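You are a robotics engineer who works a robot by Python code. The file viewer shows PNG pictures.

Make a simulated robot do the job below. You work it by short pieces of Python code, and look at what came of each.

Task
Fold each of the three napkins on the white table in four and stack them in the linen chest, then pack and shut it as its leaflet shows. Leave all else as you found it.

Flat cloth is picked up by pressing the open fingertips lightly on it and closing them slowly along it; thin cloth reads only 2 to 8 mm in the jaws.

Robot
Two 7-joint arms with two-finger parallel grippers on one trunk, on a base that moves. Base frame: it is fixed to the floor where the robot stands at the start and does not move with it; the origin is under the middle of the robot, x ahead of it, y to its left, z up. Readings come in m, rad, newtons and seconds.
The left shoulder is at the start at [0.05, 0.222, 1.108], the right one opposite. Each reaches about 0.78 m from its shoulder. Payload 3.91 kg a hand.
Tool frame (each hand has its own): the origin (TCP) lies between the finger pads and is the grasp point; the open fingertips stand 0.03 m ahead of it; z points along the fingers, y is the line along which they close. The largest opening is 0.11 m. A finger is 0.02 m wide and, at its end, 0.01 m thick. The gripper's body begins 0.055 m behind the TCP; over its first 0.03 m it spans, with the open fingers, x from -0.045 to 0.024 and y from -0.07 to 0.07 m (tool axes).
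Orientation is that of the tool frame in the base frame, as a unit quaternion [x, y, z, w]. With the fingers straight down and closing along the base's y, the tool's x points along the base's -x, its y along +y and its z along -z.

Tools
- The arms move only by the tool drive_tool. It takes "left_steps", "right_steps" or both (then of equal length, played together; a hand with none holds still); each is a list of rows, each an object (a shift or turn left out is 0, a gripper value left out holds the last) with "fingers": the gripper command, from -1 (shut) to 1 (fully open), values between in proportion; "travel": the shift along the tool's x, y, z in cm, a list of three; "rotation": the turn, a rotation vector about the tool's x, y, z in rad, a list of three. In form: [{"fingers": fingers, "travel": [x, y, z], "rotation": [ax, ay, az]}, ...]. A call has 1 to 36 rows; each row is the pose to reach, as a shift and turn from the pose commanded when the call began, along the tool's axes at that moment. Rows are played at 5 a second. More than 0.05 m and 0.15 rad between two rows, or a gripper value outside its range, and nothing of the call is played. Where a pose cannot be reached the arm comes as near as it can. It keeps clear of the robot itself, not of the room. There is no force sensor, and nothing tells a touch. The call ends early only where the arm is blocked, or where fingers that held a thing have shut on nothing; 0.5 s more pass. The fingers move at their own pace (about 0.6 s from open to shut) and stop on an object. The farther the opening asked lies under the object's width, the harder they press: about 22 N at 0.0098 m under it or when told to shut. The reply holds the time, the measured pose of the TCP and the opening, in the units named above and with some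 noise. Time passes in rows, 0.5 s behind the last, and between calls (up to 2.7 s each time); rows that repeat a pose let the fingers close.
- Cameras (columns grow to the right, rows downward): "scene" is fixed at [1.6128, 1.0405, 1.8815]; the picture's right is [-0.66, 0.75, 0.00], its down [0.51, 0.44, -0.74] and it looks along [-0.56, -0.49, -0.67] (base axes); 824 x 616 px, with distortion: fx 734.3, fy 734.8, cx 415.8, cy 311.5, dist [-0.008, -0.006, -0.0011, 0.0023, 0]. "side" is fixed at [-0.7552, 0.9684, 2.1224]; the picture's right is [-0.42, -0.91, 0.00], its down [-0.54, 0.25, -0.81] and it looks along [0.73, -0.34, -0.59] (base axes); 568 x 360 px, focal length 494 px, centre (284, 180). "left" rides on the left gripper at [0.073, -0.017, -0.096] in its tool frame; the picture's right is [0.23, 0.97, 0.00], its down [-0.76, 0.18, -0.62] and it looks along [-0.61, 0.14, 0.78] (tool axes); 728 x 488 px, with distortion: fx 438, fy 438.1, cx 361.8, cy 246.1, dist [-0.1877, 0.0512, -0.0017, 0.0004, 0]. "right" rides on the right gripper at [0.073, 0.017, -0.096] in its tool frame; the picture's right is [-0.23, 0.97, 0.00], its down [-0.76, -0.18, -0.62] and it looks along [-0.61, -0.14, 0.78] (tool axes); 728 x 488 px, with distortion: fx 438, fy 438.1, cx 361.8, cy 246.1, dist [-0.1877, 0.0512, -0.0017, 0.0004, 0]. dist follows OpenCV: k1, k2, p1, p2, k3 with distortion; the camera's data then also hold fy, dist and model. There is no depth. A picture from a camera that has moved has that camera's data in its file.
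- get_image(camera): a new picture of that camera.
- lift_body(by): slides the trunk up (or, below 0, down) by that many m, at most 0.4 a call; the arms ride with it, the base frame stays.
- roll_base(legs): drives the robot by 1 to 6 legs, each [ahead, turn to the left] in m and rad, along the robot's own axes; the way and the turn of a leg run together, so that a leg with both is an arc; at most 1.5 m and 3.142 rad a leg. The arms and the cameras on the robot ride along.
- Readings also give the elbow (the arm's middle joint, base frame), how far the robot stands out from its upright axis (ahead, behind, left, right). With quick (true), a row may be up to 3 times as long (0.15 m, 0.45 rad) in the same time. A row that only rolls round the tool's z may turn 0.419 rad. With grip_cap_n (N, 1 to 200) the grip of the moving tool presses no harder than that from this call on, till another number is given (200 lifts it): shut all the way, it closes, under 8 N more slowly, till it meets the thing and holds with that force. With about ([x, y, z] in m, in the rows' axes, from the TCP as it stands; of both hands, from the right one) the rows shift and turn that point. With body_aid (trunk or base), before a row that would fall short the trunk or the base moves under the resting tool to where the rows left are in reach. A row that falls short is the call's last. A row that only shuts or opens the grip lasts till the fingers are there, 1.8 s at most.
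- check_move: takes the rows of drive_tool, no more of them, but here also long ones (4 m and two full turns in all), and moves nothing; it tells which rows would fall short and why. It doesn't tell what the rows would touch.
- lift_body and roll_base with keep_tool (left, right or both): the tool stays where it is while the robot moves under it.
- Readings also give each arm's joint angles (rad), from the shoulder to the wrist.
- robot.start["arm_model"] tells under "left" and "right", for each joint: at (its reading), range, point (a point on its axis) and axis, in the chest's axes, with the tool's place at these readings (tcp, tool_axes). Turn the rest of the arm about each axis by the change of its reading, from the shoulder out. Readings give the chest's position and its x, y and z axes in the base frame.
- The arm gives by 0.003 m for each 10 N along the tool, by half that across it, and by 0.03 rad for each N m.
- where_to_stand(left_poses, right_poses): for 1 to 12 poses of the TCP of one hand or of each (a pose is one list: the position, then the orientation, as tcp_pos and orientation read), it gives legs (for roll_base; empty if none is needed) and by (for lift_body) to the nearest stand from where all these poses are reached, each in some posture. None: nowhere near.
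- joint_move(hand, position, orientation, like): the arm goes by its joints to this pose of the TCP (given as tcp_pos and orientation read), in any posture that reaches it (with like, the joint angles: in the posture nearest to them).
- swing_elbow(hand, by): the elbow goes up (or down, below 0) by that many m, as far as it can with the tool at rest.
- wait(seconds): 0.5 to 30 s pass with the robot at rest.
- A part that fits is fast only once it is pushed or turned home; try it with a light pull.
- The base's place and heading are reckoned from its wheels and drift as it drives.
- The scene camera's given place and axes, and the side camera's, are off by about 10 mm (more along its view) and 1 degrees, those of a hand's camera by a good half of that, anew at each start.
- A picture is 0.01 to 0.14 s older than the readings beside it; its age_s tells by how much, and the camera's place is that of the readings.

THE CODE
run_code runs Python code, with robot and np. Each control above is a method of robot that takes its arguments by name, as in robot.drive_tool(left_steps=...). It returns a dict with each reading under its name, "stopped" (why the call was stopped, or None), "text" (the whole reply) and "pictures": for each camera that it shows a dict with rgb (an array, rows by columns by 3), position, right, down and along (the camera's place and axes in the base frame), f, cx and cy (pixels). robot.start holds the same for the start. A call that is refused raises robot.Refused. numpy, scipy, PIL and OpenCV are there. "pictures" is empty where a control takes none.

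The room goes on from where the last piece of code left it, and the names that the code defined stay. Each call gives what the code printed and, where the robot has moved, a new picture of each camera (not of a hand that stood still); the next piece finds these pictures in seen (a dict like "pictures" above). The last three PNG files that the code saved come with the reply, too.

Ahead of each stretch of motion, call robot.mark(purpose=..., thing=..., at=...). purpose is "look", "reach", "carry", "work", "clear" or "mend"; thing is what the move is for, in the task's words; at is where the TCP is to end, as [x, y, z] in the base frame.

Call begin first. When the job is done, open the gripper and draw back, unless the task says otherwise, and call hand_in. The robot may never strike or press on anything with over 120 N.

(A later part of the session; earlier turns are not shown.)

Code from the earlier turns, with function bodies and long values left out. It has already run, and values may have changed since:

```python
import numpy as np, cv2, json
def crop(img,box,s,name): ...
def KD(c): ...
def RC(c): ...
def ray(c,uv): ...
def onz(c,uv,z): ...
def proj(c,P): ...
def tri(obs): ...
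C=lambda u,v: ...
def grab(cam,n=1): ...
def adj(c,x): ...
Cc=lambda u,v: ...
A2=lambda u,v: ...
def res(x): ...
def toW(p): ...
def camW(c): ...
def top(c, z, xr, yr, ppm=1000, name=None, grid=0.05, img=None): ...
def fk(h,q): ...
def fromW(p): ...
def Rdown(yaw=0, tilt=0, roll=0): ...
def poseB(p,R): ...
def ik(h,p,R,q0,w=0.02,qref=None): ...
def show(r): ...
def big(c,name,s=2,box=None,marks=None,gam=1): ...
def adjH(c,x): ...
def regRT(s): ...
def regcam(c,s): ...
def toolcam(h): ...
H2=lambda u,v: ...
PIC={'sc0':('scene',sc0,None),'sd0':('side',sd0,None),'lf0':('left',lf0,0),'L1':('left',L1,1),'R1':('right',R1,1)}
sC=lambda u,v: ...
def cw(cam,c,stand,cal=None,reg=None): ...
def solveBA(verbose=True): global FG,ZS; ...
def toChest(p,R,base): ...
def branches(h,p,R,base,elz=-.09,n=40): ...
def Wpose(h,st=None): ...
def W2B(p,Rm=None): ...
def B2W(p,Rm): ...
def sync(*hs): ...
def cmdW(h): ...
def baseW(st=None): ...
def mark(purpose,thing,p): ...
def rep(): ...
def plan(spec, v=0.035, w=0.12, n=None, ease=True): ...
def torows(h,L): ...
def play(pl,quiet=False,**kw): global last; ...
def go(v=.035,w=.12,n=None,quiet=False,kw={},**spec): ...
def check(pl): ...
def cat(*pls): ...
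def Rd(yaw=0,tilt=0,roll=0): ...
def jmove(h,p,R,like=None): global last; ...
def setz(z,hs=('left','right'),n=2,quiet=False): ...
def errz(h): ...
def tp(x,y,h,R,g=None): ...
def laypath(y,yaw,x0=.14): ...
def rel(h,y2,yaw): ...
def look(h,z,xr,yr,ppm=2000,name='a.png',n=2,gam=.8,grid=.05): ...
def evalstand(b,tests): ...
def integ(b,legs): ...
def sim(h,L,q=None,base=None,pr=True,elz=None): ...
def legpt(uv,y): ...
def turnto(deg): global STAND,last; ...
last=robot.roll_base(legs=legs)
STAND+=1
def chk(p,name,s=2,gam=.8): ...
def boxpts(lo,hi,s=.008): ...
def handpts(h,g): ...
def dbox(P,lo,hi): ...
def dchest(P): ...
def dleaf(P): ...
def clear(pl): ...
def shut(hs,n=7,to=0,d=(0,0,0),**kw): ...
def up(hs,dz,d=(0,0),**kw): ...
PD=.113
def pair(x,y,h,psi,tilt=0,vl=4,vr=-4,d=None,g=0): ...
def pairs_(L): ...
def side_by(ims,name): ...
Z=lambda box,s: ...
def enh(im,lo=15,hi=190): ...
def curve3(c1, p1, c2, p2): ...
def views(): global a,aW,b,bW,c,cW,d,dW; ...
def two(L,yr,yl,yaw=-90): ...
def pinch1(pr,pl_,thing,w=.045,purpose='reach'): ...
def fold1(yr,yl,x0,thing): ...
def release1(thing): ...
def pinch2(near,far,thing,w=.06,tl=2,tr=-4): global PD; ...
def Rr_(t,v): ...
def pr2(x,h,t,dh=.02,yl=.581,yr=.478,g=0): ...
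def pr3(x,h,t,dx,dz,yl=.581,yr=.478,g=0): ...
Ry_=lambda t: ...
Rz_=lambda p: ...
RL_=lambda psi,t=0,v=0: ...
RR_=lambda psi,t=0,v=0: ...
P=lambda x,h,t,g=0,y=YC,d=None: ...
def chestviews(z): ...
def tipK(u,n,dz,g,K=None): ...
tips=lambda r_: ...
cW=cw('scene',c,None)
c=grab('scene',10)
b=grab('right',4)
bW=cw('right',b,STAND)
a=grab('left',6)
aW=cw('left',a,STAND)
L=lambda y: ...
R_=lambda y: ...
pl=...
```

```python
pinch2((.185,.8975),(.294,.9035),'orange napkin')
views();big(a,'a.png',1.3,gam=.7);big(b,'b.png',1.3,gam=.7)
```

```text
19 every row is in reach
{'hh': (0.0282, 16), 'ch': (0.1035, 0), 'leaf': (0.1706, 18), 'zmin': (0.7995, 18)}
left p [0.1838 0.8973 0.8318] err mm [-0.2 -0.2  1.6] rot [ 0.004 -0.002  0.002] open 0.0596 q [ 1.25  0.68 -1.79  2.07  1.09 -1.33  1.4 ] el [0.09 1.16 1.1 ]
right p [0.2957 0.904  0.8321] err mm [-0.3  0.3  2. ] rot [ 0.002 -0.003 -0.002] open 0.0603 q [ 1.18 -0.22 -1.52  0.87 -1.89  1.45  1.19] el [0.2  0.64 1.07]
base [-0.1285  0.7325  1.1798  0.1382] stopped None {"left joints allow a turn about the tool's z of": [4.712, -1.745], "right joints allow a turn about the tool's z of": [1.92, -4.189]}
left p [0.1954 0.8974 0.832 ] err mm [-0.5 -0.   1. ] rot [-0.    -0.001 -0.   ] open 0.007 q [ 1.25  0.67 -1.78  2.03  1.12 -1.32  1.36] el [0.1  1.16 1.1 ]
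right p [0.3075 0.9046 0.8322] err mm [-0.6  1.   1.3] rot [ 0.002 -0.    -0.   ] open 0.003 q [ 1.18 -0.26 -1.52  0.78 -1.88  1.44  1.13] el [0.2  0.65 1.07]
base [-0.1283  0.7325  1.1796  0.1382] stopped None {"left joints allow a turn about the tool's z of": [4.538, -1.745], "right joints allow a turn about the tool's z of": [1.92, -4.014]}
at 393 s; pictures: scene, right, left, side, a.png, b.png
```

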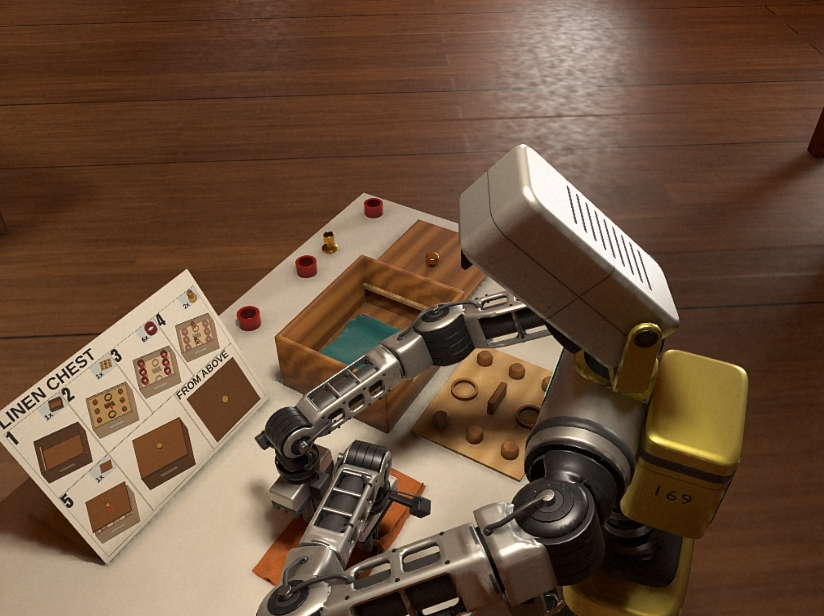

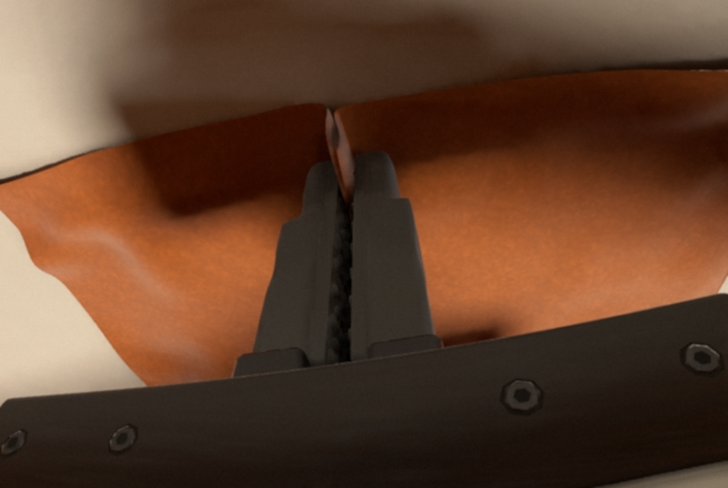

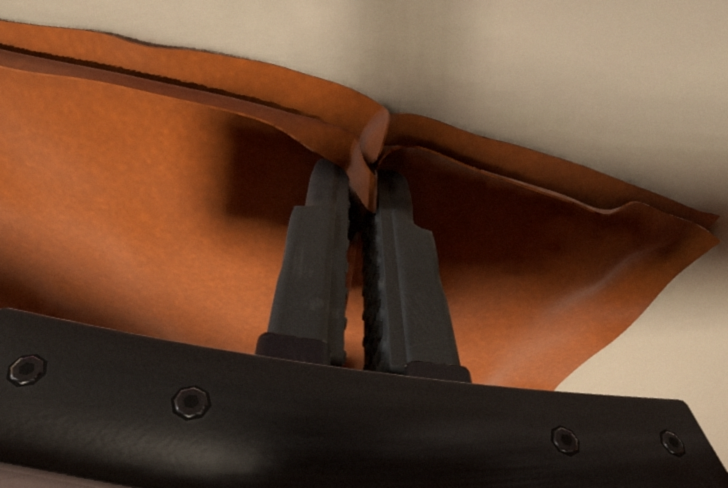

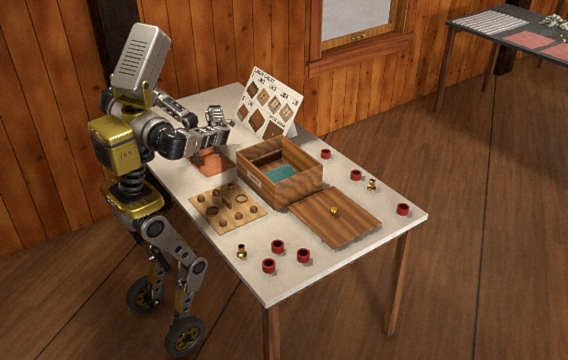

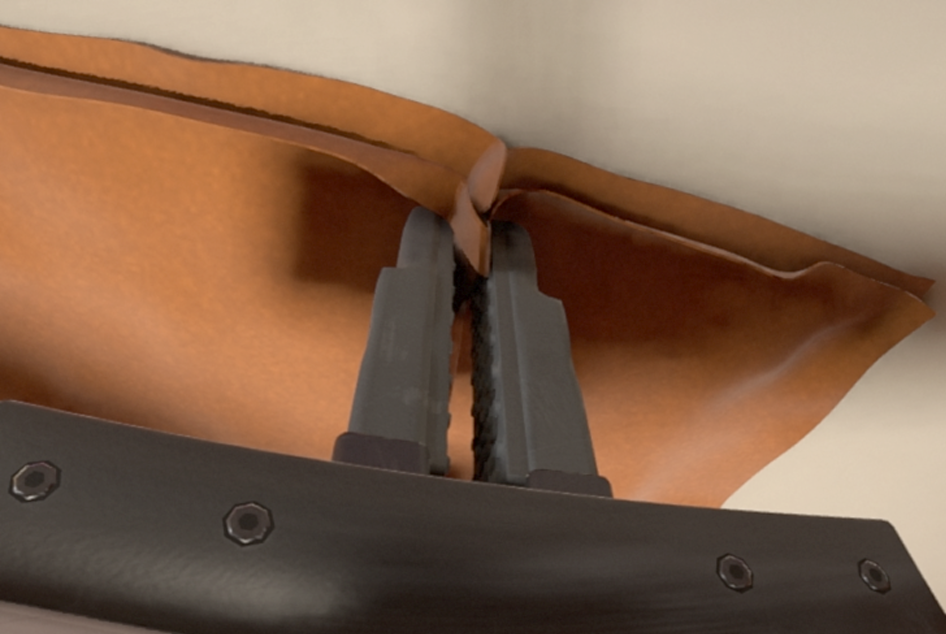

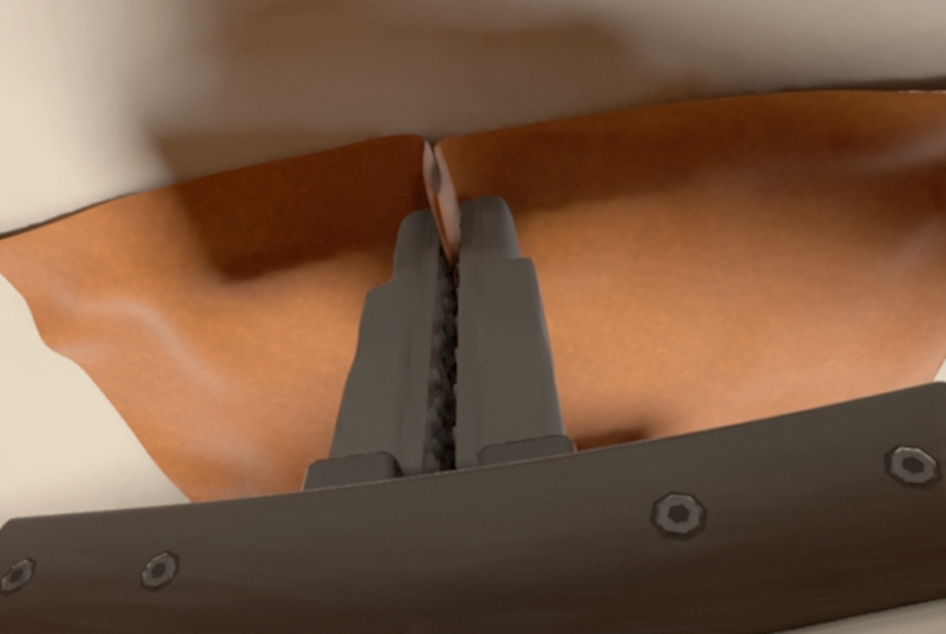

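```python
tl_=tips((*cmdW('left'),0));tr_=tips((*cmdW('right'),0));cx,cy=(tl_[:2]+tr_[:2])/2;ps=np.degrees(np.arctan2(*(tr_-tl_)[1::-1]));print(cx,cy,ps,PD)
pl=plan(pairs_([pair(cx,cy,.012,ps,0,2,-4),pair(cx,cy,.06,ps,0,2.5,-4)]),v=[.005,.012]);check(pl)
mark('work','orange napkin',pl['right'][-1][0]);play(pl)
views();big(a,'a.png',1.3,gam=.7);big(b,'b.png',1.3,gam=.7)
```

```text
0.25149999999999983 0.9005000000000005 3.1507164132674537 0.10916501271011696
8 every row is in reach
left p [0.1959 0.8975 0.89  ] err mm [0.2 0.1 0. ] rot [ 0.003  0.001 -0.   ] open 0.003 q [ 1.37  0.7  -1.72  2.13  1.24 -1.42  1.38] el [0.1  1.17 1.13]
right p [0.3076 0.904  0.8905] err mm [-0.5  0.3  0.6] rot [-0.001  0.    -0.002] open 0.003 q [ 1.28 -0.21 -1.46  0.92 -1.83  1.55  1.2 ] el [0.21 0.64 1.1 ]
base [-0.1278  0.7327  1.1794  0.1382] stopped None {"left joints allow a turn about the tool's z of": [4.363, -1.745], "right joints allow a turn about the tool's z of": [1.92, -4.189]}
at 395 s; pictures: scene, right, left, side, a.png, b.png
```

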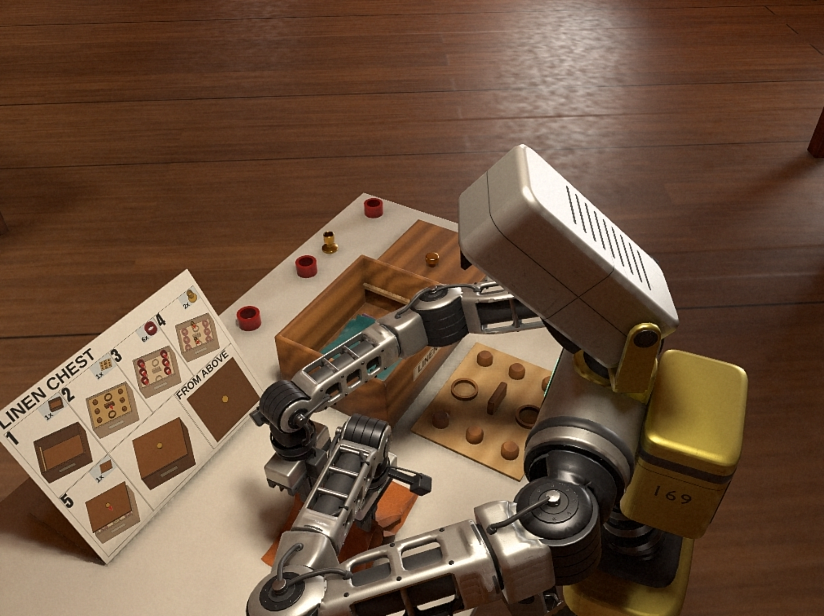

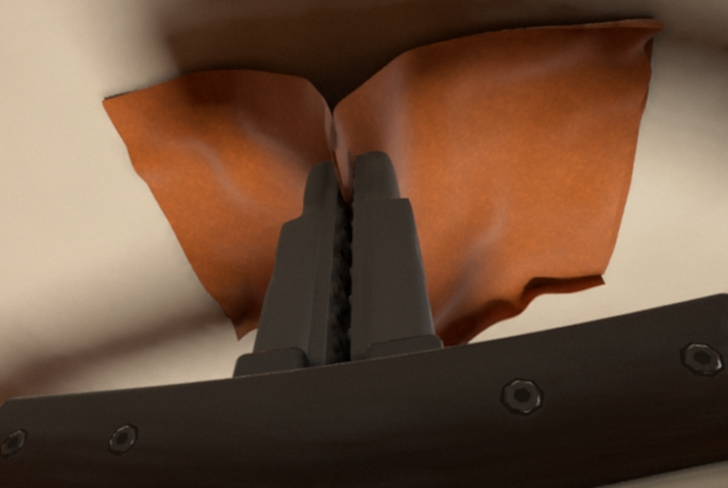

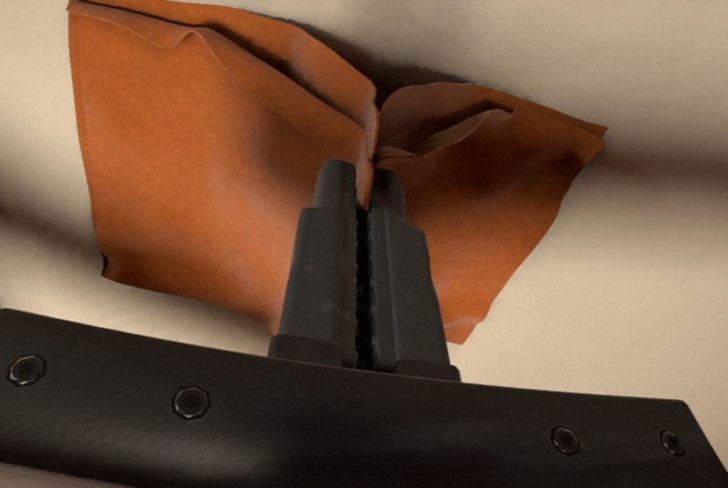

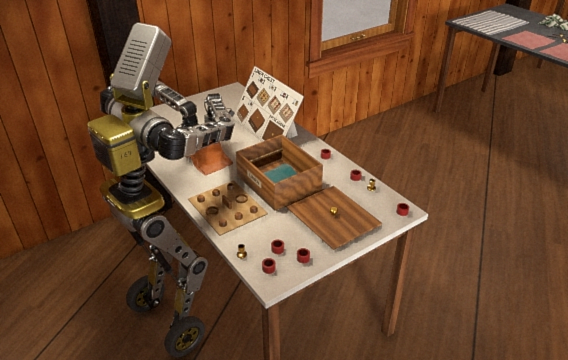

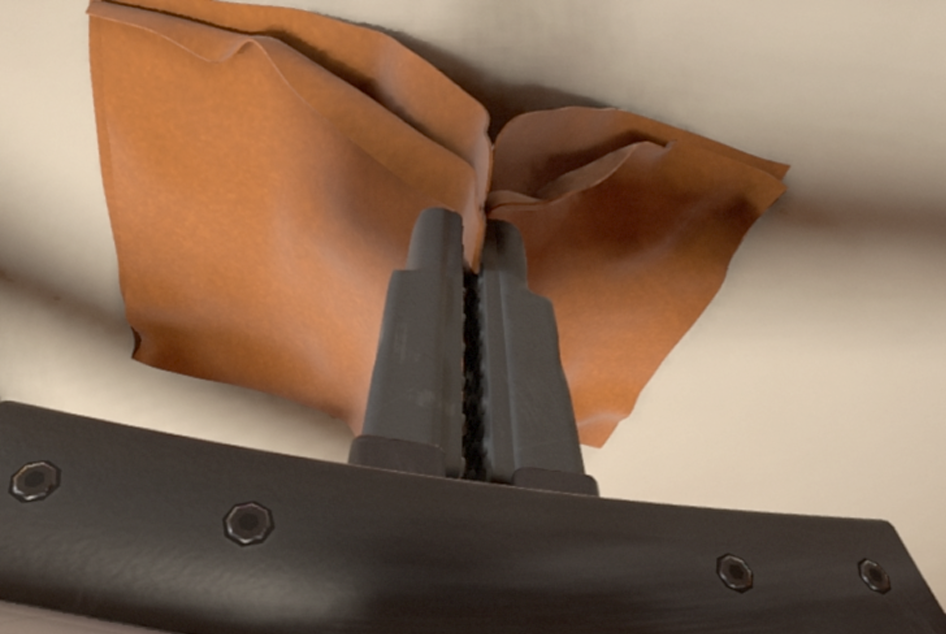

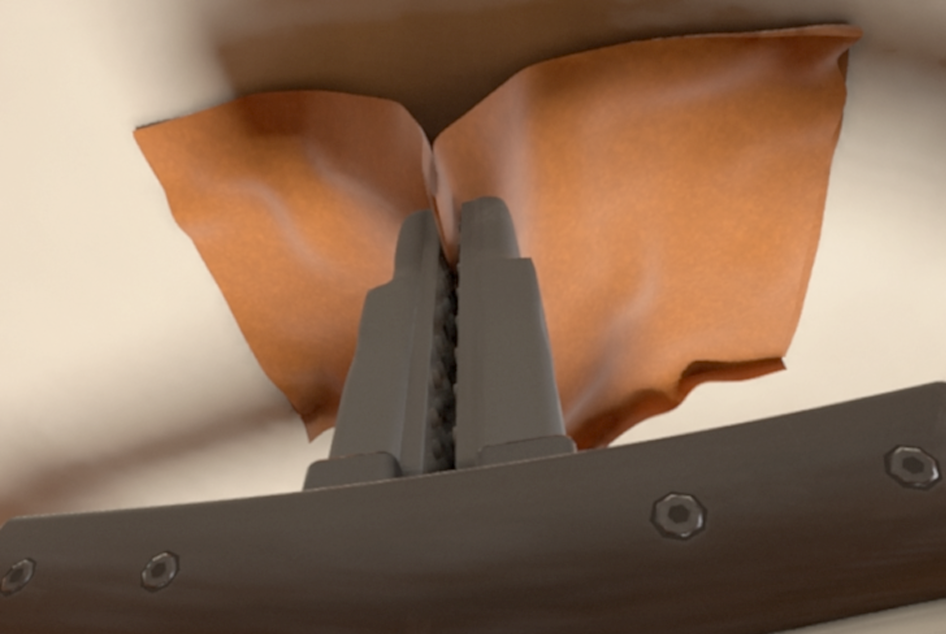

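```python
pl=plan(pairs_([pair(.252,.897,.11,-1,0,3,-4),pair(.252,.885,.17,-15,0,3,-4),pair(.26,.85,.26,-45,3,3,-4),pair(.28,.79,.325,-74,8,3,-4)]),v=.025);check(pl);clear(pl)
mark('carry','orange napkin',(.43,.48,1.1));play(pl,quiet=True)
turnto(-7.5)
import inspect;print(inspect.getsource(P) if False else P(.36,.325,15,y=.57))
views();big(c,'s.png',2.5,(220,250,500,520))
```

```text
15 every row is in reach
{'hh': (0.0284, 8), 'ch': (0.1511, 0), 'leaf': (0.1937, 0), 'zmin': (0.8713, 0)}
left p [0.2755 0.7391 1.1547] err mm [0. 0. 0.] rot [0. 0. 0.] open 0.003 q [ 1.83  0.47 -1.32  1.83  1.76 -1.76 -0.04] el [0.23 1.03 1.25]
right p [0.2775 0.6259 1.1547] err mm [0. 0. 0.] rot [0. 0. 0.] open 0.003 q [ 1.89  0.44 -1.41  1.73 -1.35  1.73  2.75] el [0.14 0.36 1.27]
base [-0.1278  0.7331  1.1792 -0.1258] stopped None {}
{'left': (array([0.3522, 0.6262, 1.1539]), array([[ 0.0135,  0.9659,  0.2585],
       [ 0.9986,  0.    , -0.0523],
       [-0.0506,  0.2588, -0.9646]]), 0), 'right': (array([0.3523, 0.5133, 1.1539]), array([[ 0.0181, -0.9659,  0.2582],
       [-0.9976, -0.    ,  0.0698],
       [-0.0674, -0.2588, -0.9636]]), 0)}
at 401 s; pictures: scene, right, left, side, s.png
```

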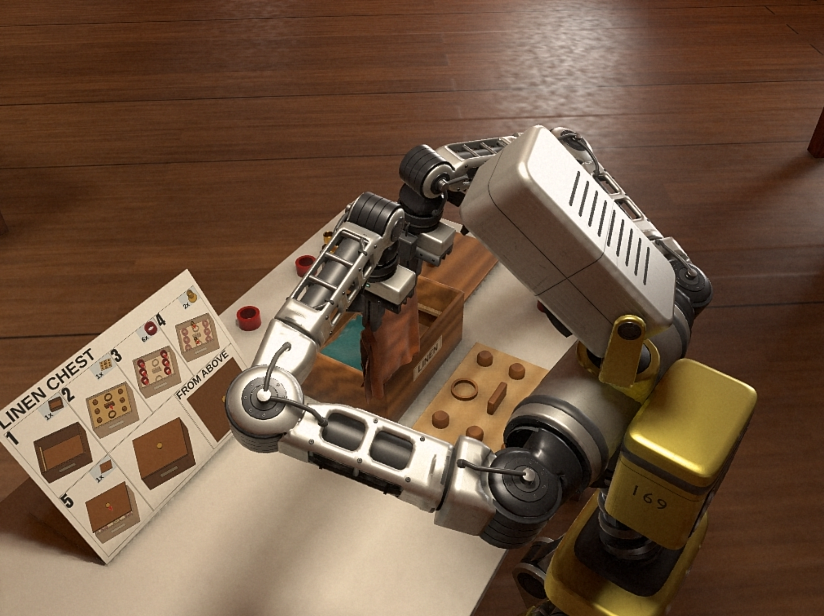

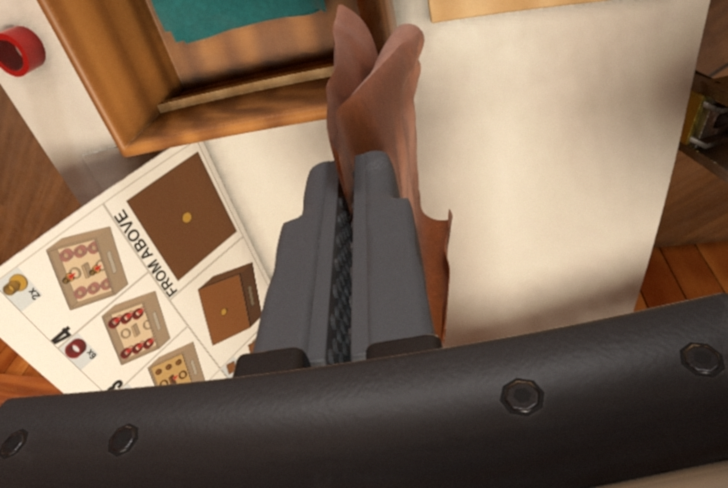

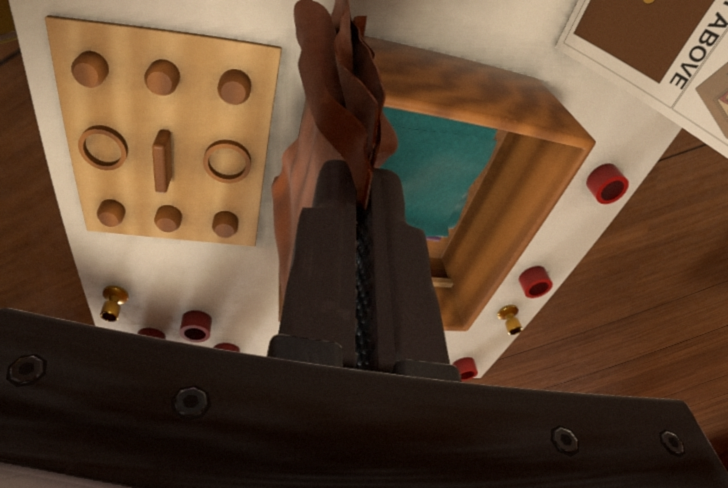

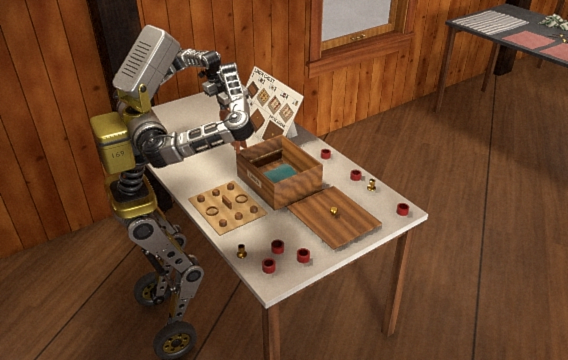

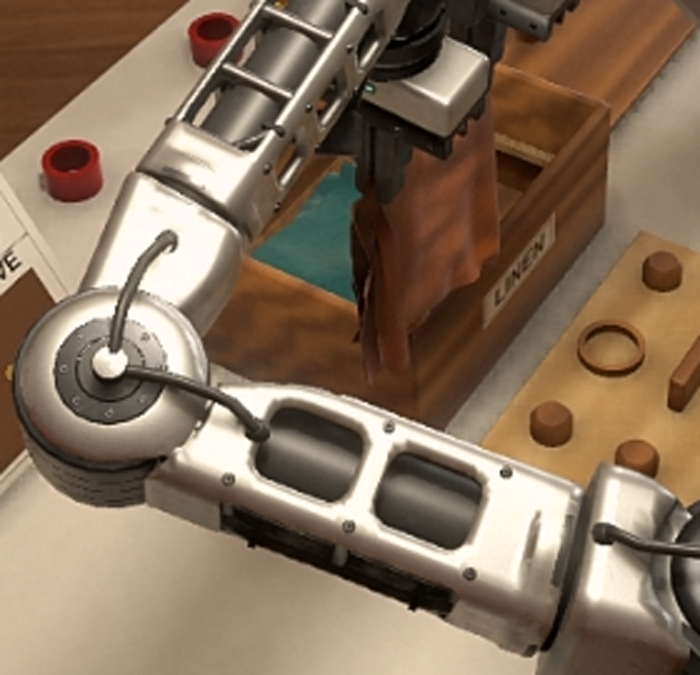

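```python
PIC['L9']=('left',a,STAND)
pl=plan(pairs_([P(.36,.325,15,y=.57),P(.43,.29,22),P(.487,.203,27)]),v=.025);check(pl);clear(pl)
mark('carry','orange napkin',pl['right'][-1][0]);play(pl)
views();big(c,'s.png',3,(250,230,480,440));big(a,'a.png',1.5,gam=.6);big(b,'b.png',1.5,gam=.6)
```

```text
15 every row is in reach
{'hh': (0.0297, 7), 'ch': (0.083, 14), 'leaf': (0.1397, 14), 'zmin': (0.9978, 14)}
left p [0.4737 0.5858 1.029 ] err mm [ 0.3 -0.3 -0.7] rot [ 0.001 -0.001 -0.001] open 0.003 q [ 1.62 -0.18 -1.61  0.74  1.25 -1.3  -0.48] el [0.23 0.84 1.19]
right p [0.4739 0.4729 1.0288] err mm [ 0.5 -0.4 -0.9] rot [-0.001  0.003  0.   ] open 0.003 q [ 1.56  0.58 -1.49  1.25 -1.79  1.21  2.13] el [0.13 0.33 1.18]
base [-0.1277  0.7327  1.1794 -0.1258] stopped None {"left joints allow a turn about the tool's z of": [2.443, -3.491], "right joints allow a turn about the tool's z of": [0.873, -5.061]}
at 405 s; pictures: scene, right, left, side, s.png, a.png, b.png
```

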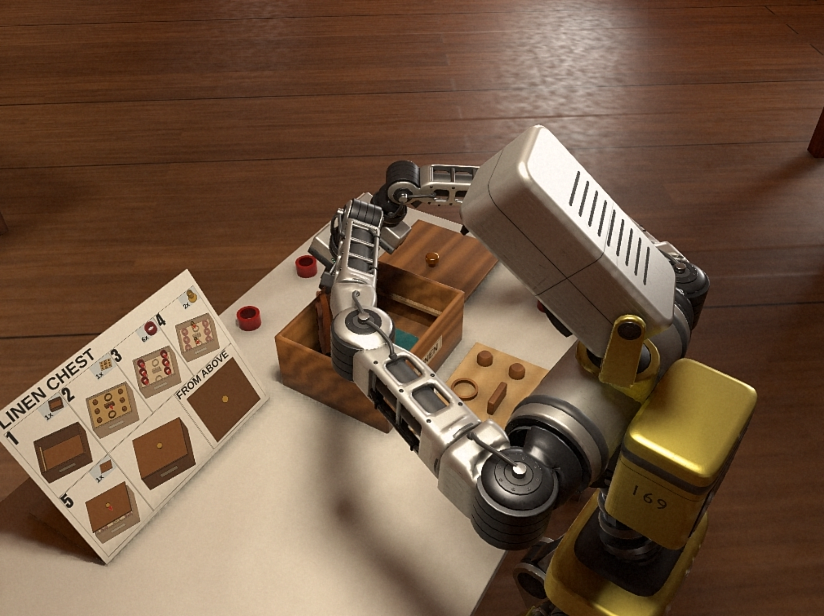

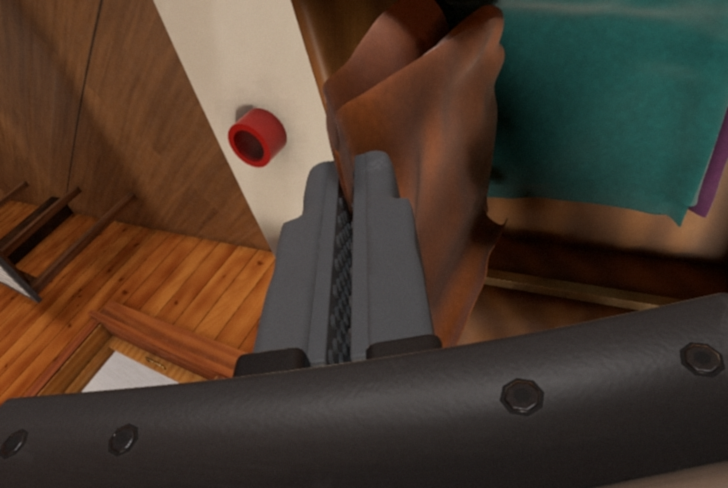

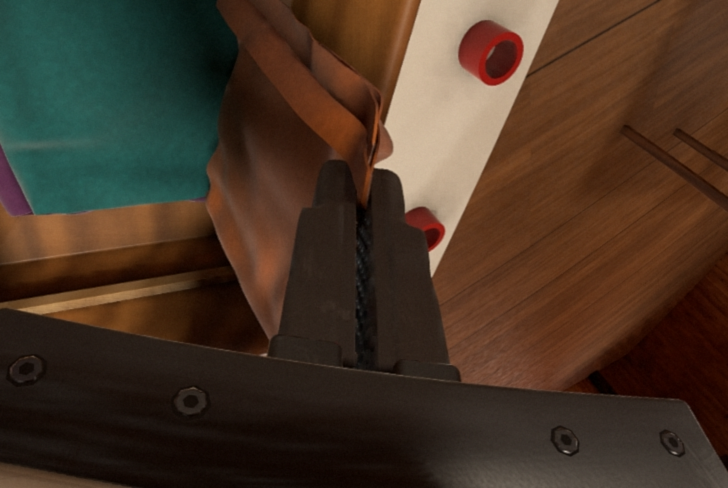

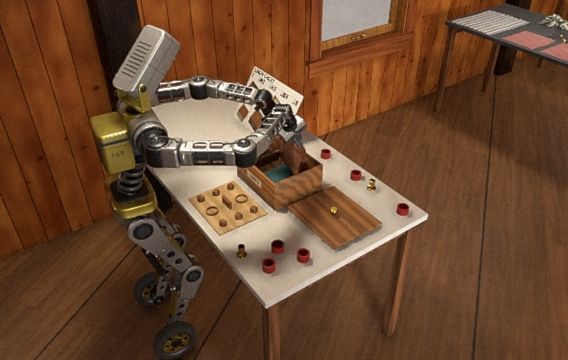

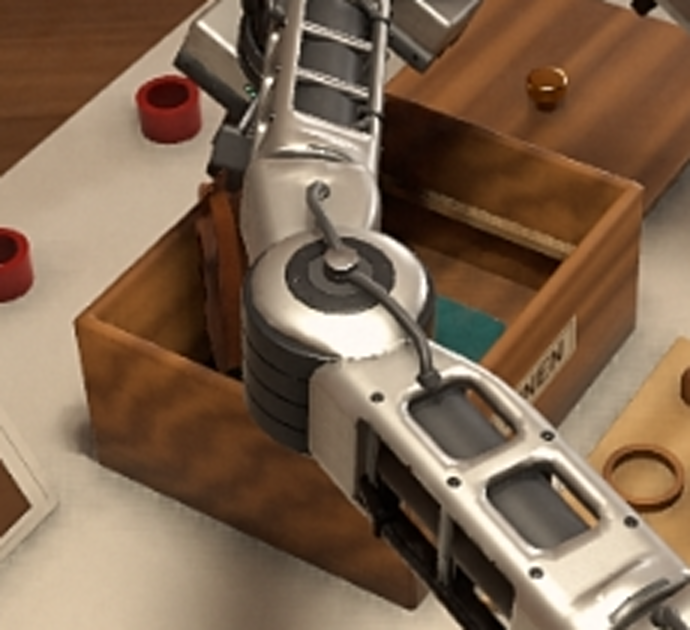

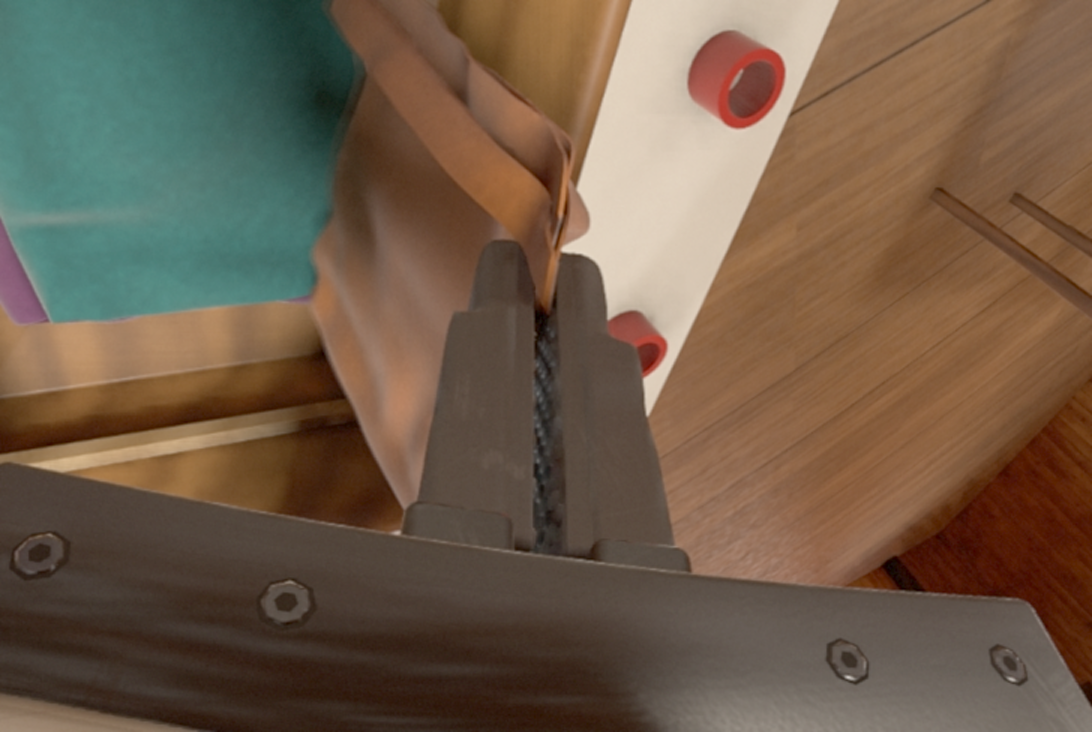

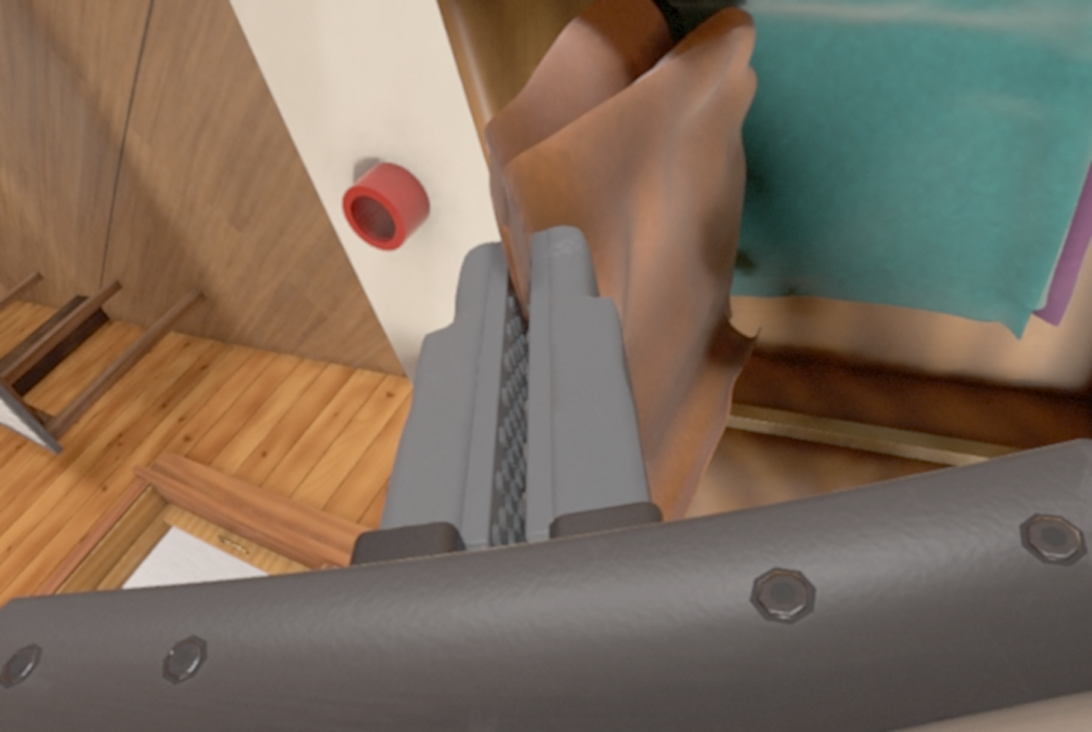

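```python
print(tri([(aW,(208,170)),(bW,(502,45))]))
for z in (.84,.855,.87): print(z,onz(aW,[(237,55),(222,130),(208,170)],z).round(3),onz(bW,[(497,100),(492,170),(505,222)],z).round(3))
pl=plan(pairs_([P(.513,.180,31),P(.512,.158,30),P(.475,.143,22),P(.425,.108,11),P(.386,.065,2),P(.378,.052,0)]),v=.016);check(pl);clear(pl)
```

```text
(array([0.4726, 0.4891, 0.8465]), [0.0012, 0.0012])
0.84 [[0.488 0.567 0.84 ]
 [0.481 0.516 0.84 ]
 [0.473 0.485 0.84 ]] [[0.48  0.527 0.84 ]
 [0.486 0.581 0.84 ]
 [0.478 0.628 0.84 ]]
0.855 [[0.484 0.572 0.855]
 [0.478 0.524 0.855]
 [0.47  0.495 0.855]] [[0.477 0.519 0.855]
 [0.482 0.57  0.855]
 [0.474 0.615 0.855]]
0.87 [[0.48  0.578 0.87 ]
 [0.474 0.532 0.87 ]
 [0.466 0.505 0.87 ]] [[0.473 0.512 0.87 ]
 [0.478 0.56  0.87 ]
 [0.471 0.601 0.87 ]]
15 every row is in reach
{'hh': (0.0297, 4), 'ch': (0.0082, 14), 'leaf': (0.1238, 3), 'zmin': (0.8513, 14)}
at 405 s; pictures: scene, side
```

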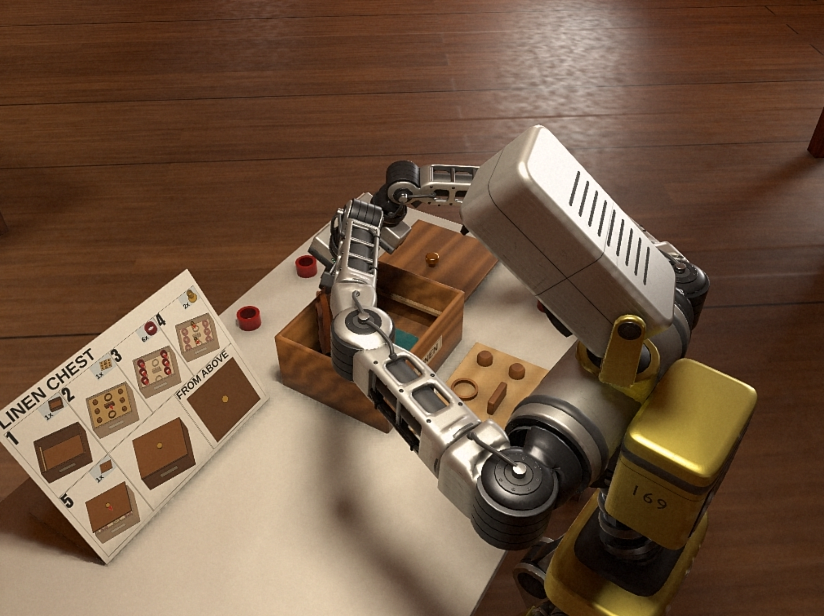

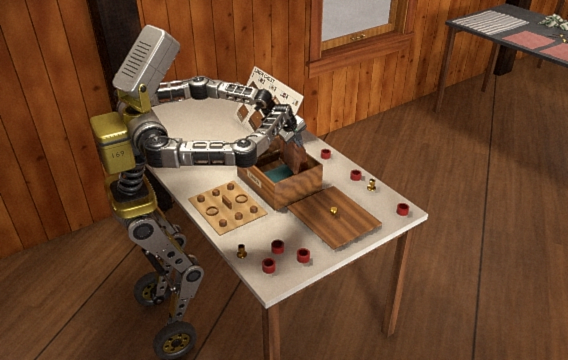

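```python
pl=plan(pairs_([P(.519,.188,31),P(.516,.174,31),P(.495,.162,27),P(.467,.142,21),P(.423,.107,11),P(.386,.065,2),P(.378,.052,0)]),v=[.012,.008,.012,.016,.016,.016,.014]);check(pl);clear(pl)
mark('carry','orange napkin',pl['right'][-1][0]);play(pl)
views();big(a,'a.png',1.5,gam=.55);big(b,'b.png',1.5,gam=.55)
```

```text
17 every row is in reach
{'hh': (0.0297, 5), 'ch': (0.0082, 16), 'leaf': (0.1242, 3), 'zmin': (0.8513, 16)}
left p [0.3782 0.5859 0.8822] err mm [ 0.2 -0.2  0.2] rot [ 0.004 -0.001  0.001] open 0.003 q [ 1.36 -0.2  -1.61  0.7   1.46 -1.38 -0.53] el [0.22 0.83 1.12]
right p [0.3774 0.4731 0.8815] err mm [-0.6 -0.2 -0.4] rot [ 0.001  0.001 -0.001] open 0.003 q [ 1.37  0.58 -1.6   1.25 -1.63  1.35  2.12] el [0.13 0.33 1.13]
base [-0.1277  0.7327  1.1789 -0.1258] stopped None {"left joints allow a turn about the tool's z of": [2.443, -3.491], "right joints allow a turn about the tool's z of": [0.873, -5.061]}
at 409 s; pictures: scene, right, left, side, a.png, b.png
```

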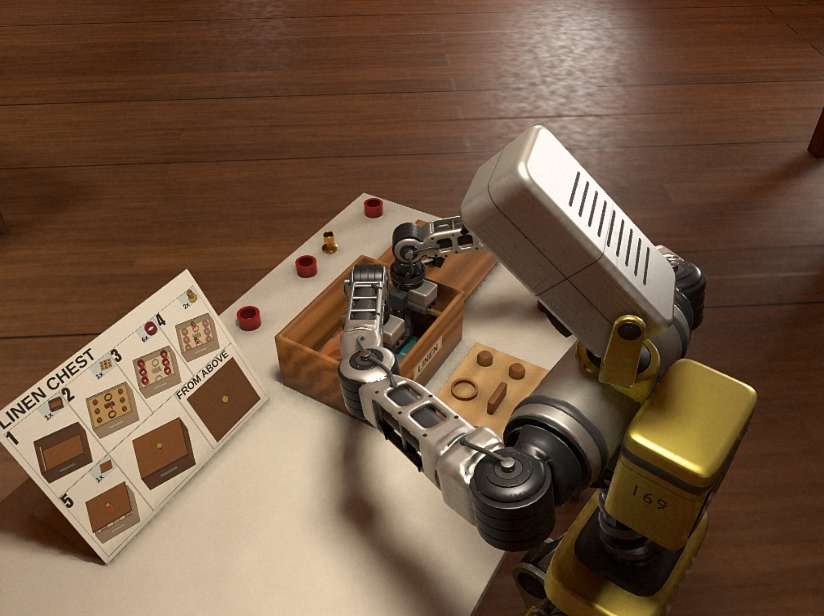

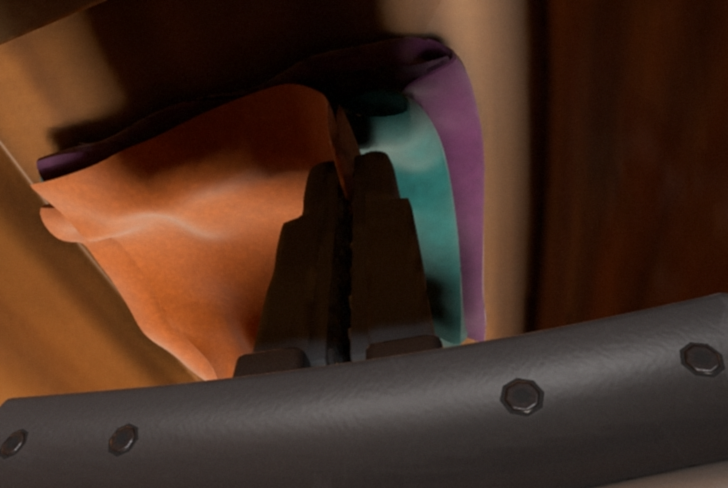

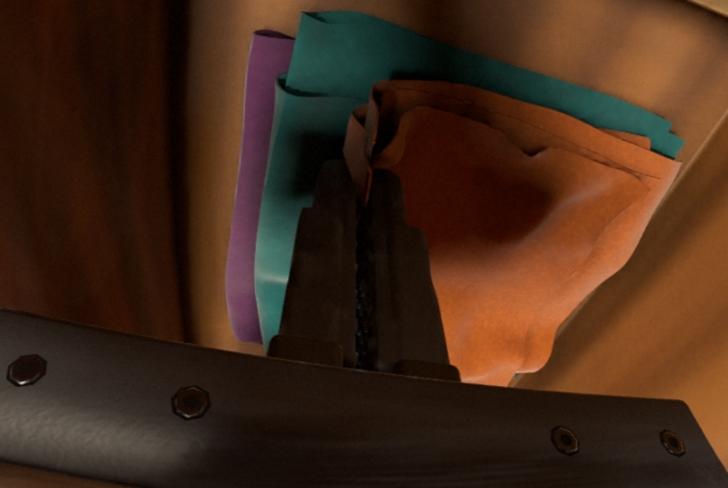

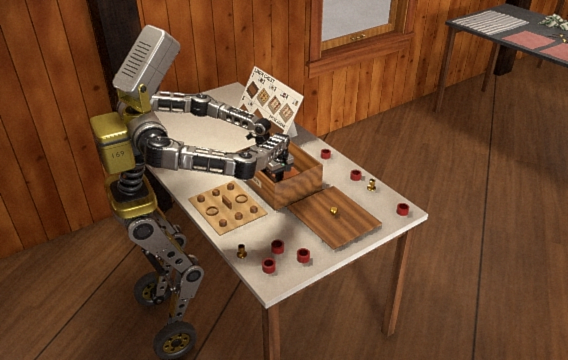

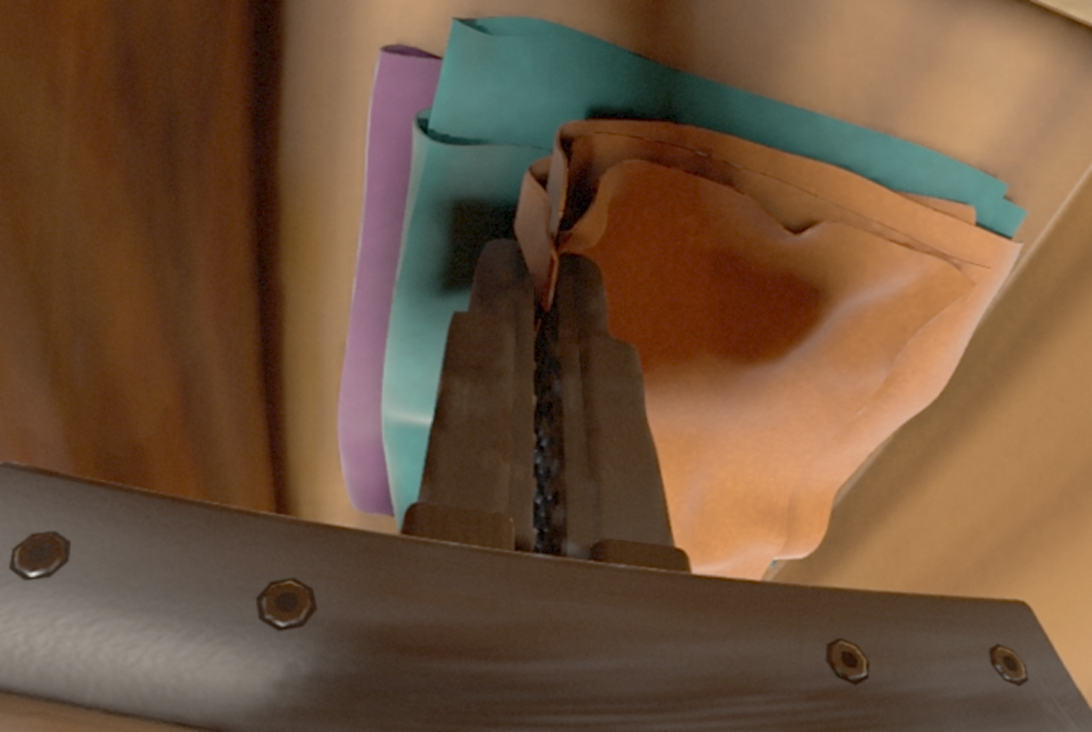

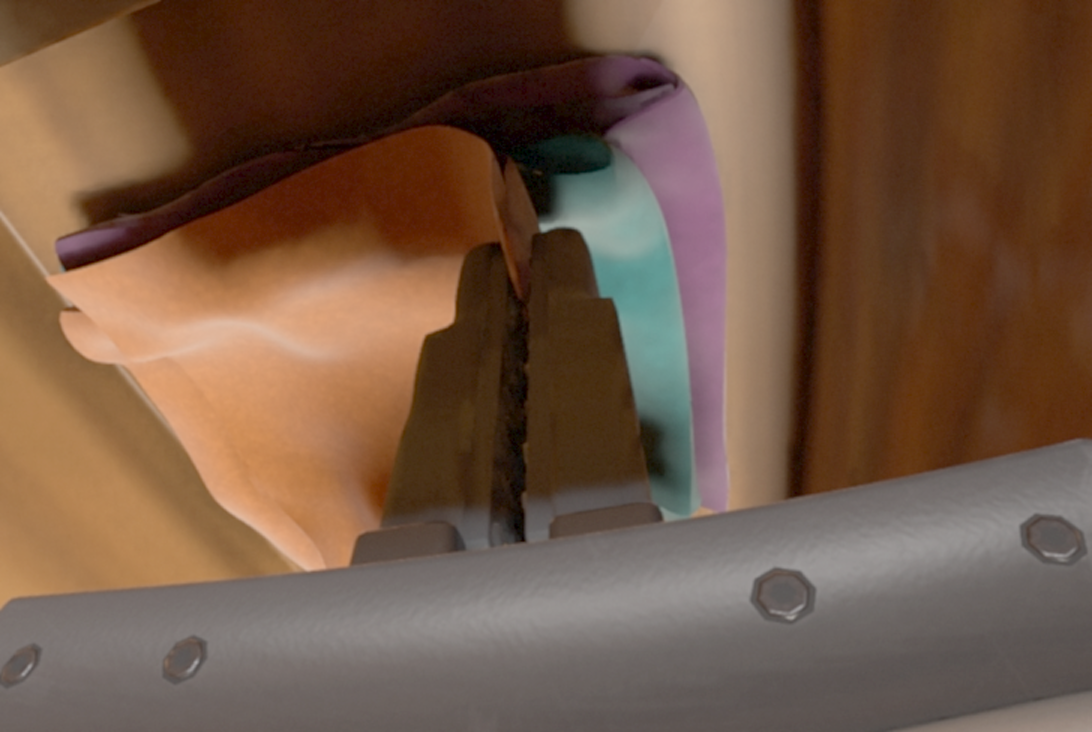

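```python
pl=plan(pairs_([P(.378,.0505,0,g=.03),P(.374,.060,-1,g=.034,d=PD+.002),P(.366,.066,-2,g=.034,d=PD+.004),P(.347,.070,-3,g=.03,d=PD+.006)]),v=[.001,.008,.008,.012],n=7);check(pl);clear(pl)
mark('clear','orange napkin',pl['right'][-1][0]);play(pl)
chestviews(.828)
```

```text
7 every row is in reach
{'hh': (0.0297, 1), 'ch': (0.008, 1), 'leaf': (0.1483, 1), 'zmin': (0.8498, 1)}
left p [0.349  0.5885 0.8998] err mm [ 0.4 -0.7 -0.1] rot [ 0.005 -0.003 -0.003] open 0.03 q [ 1.38 -0.13 -1.58  0.9   1.48 -1.44 -0.41] el [0.23 0.85 1.12]
right p [0.3485 0.4695 0.9003] err mm [-0.1 -0.8  0.4] rot [-0.    -0.001 -0.001] open 0.03 q [ 1.4   0.66 -1.6   1.39 -1.59  1.42  2.17] el [0.11 0.31 1.14]
base [-0.1278  0.7326  1.1789 -0.1258] stopped None {"left joints allow a turn about the tool's z of": [2.443, -3.491], "right joints allow a turn about the tool's z of": [0.698, -5.061]}
at 411 s; pictures: scene, right, left, side, c.png, a.png, b.png
```

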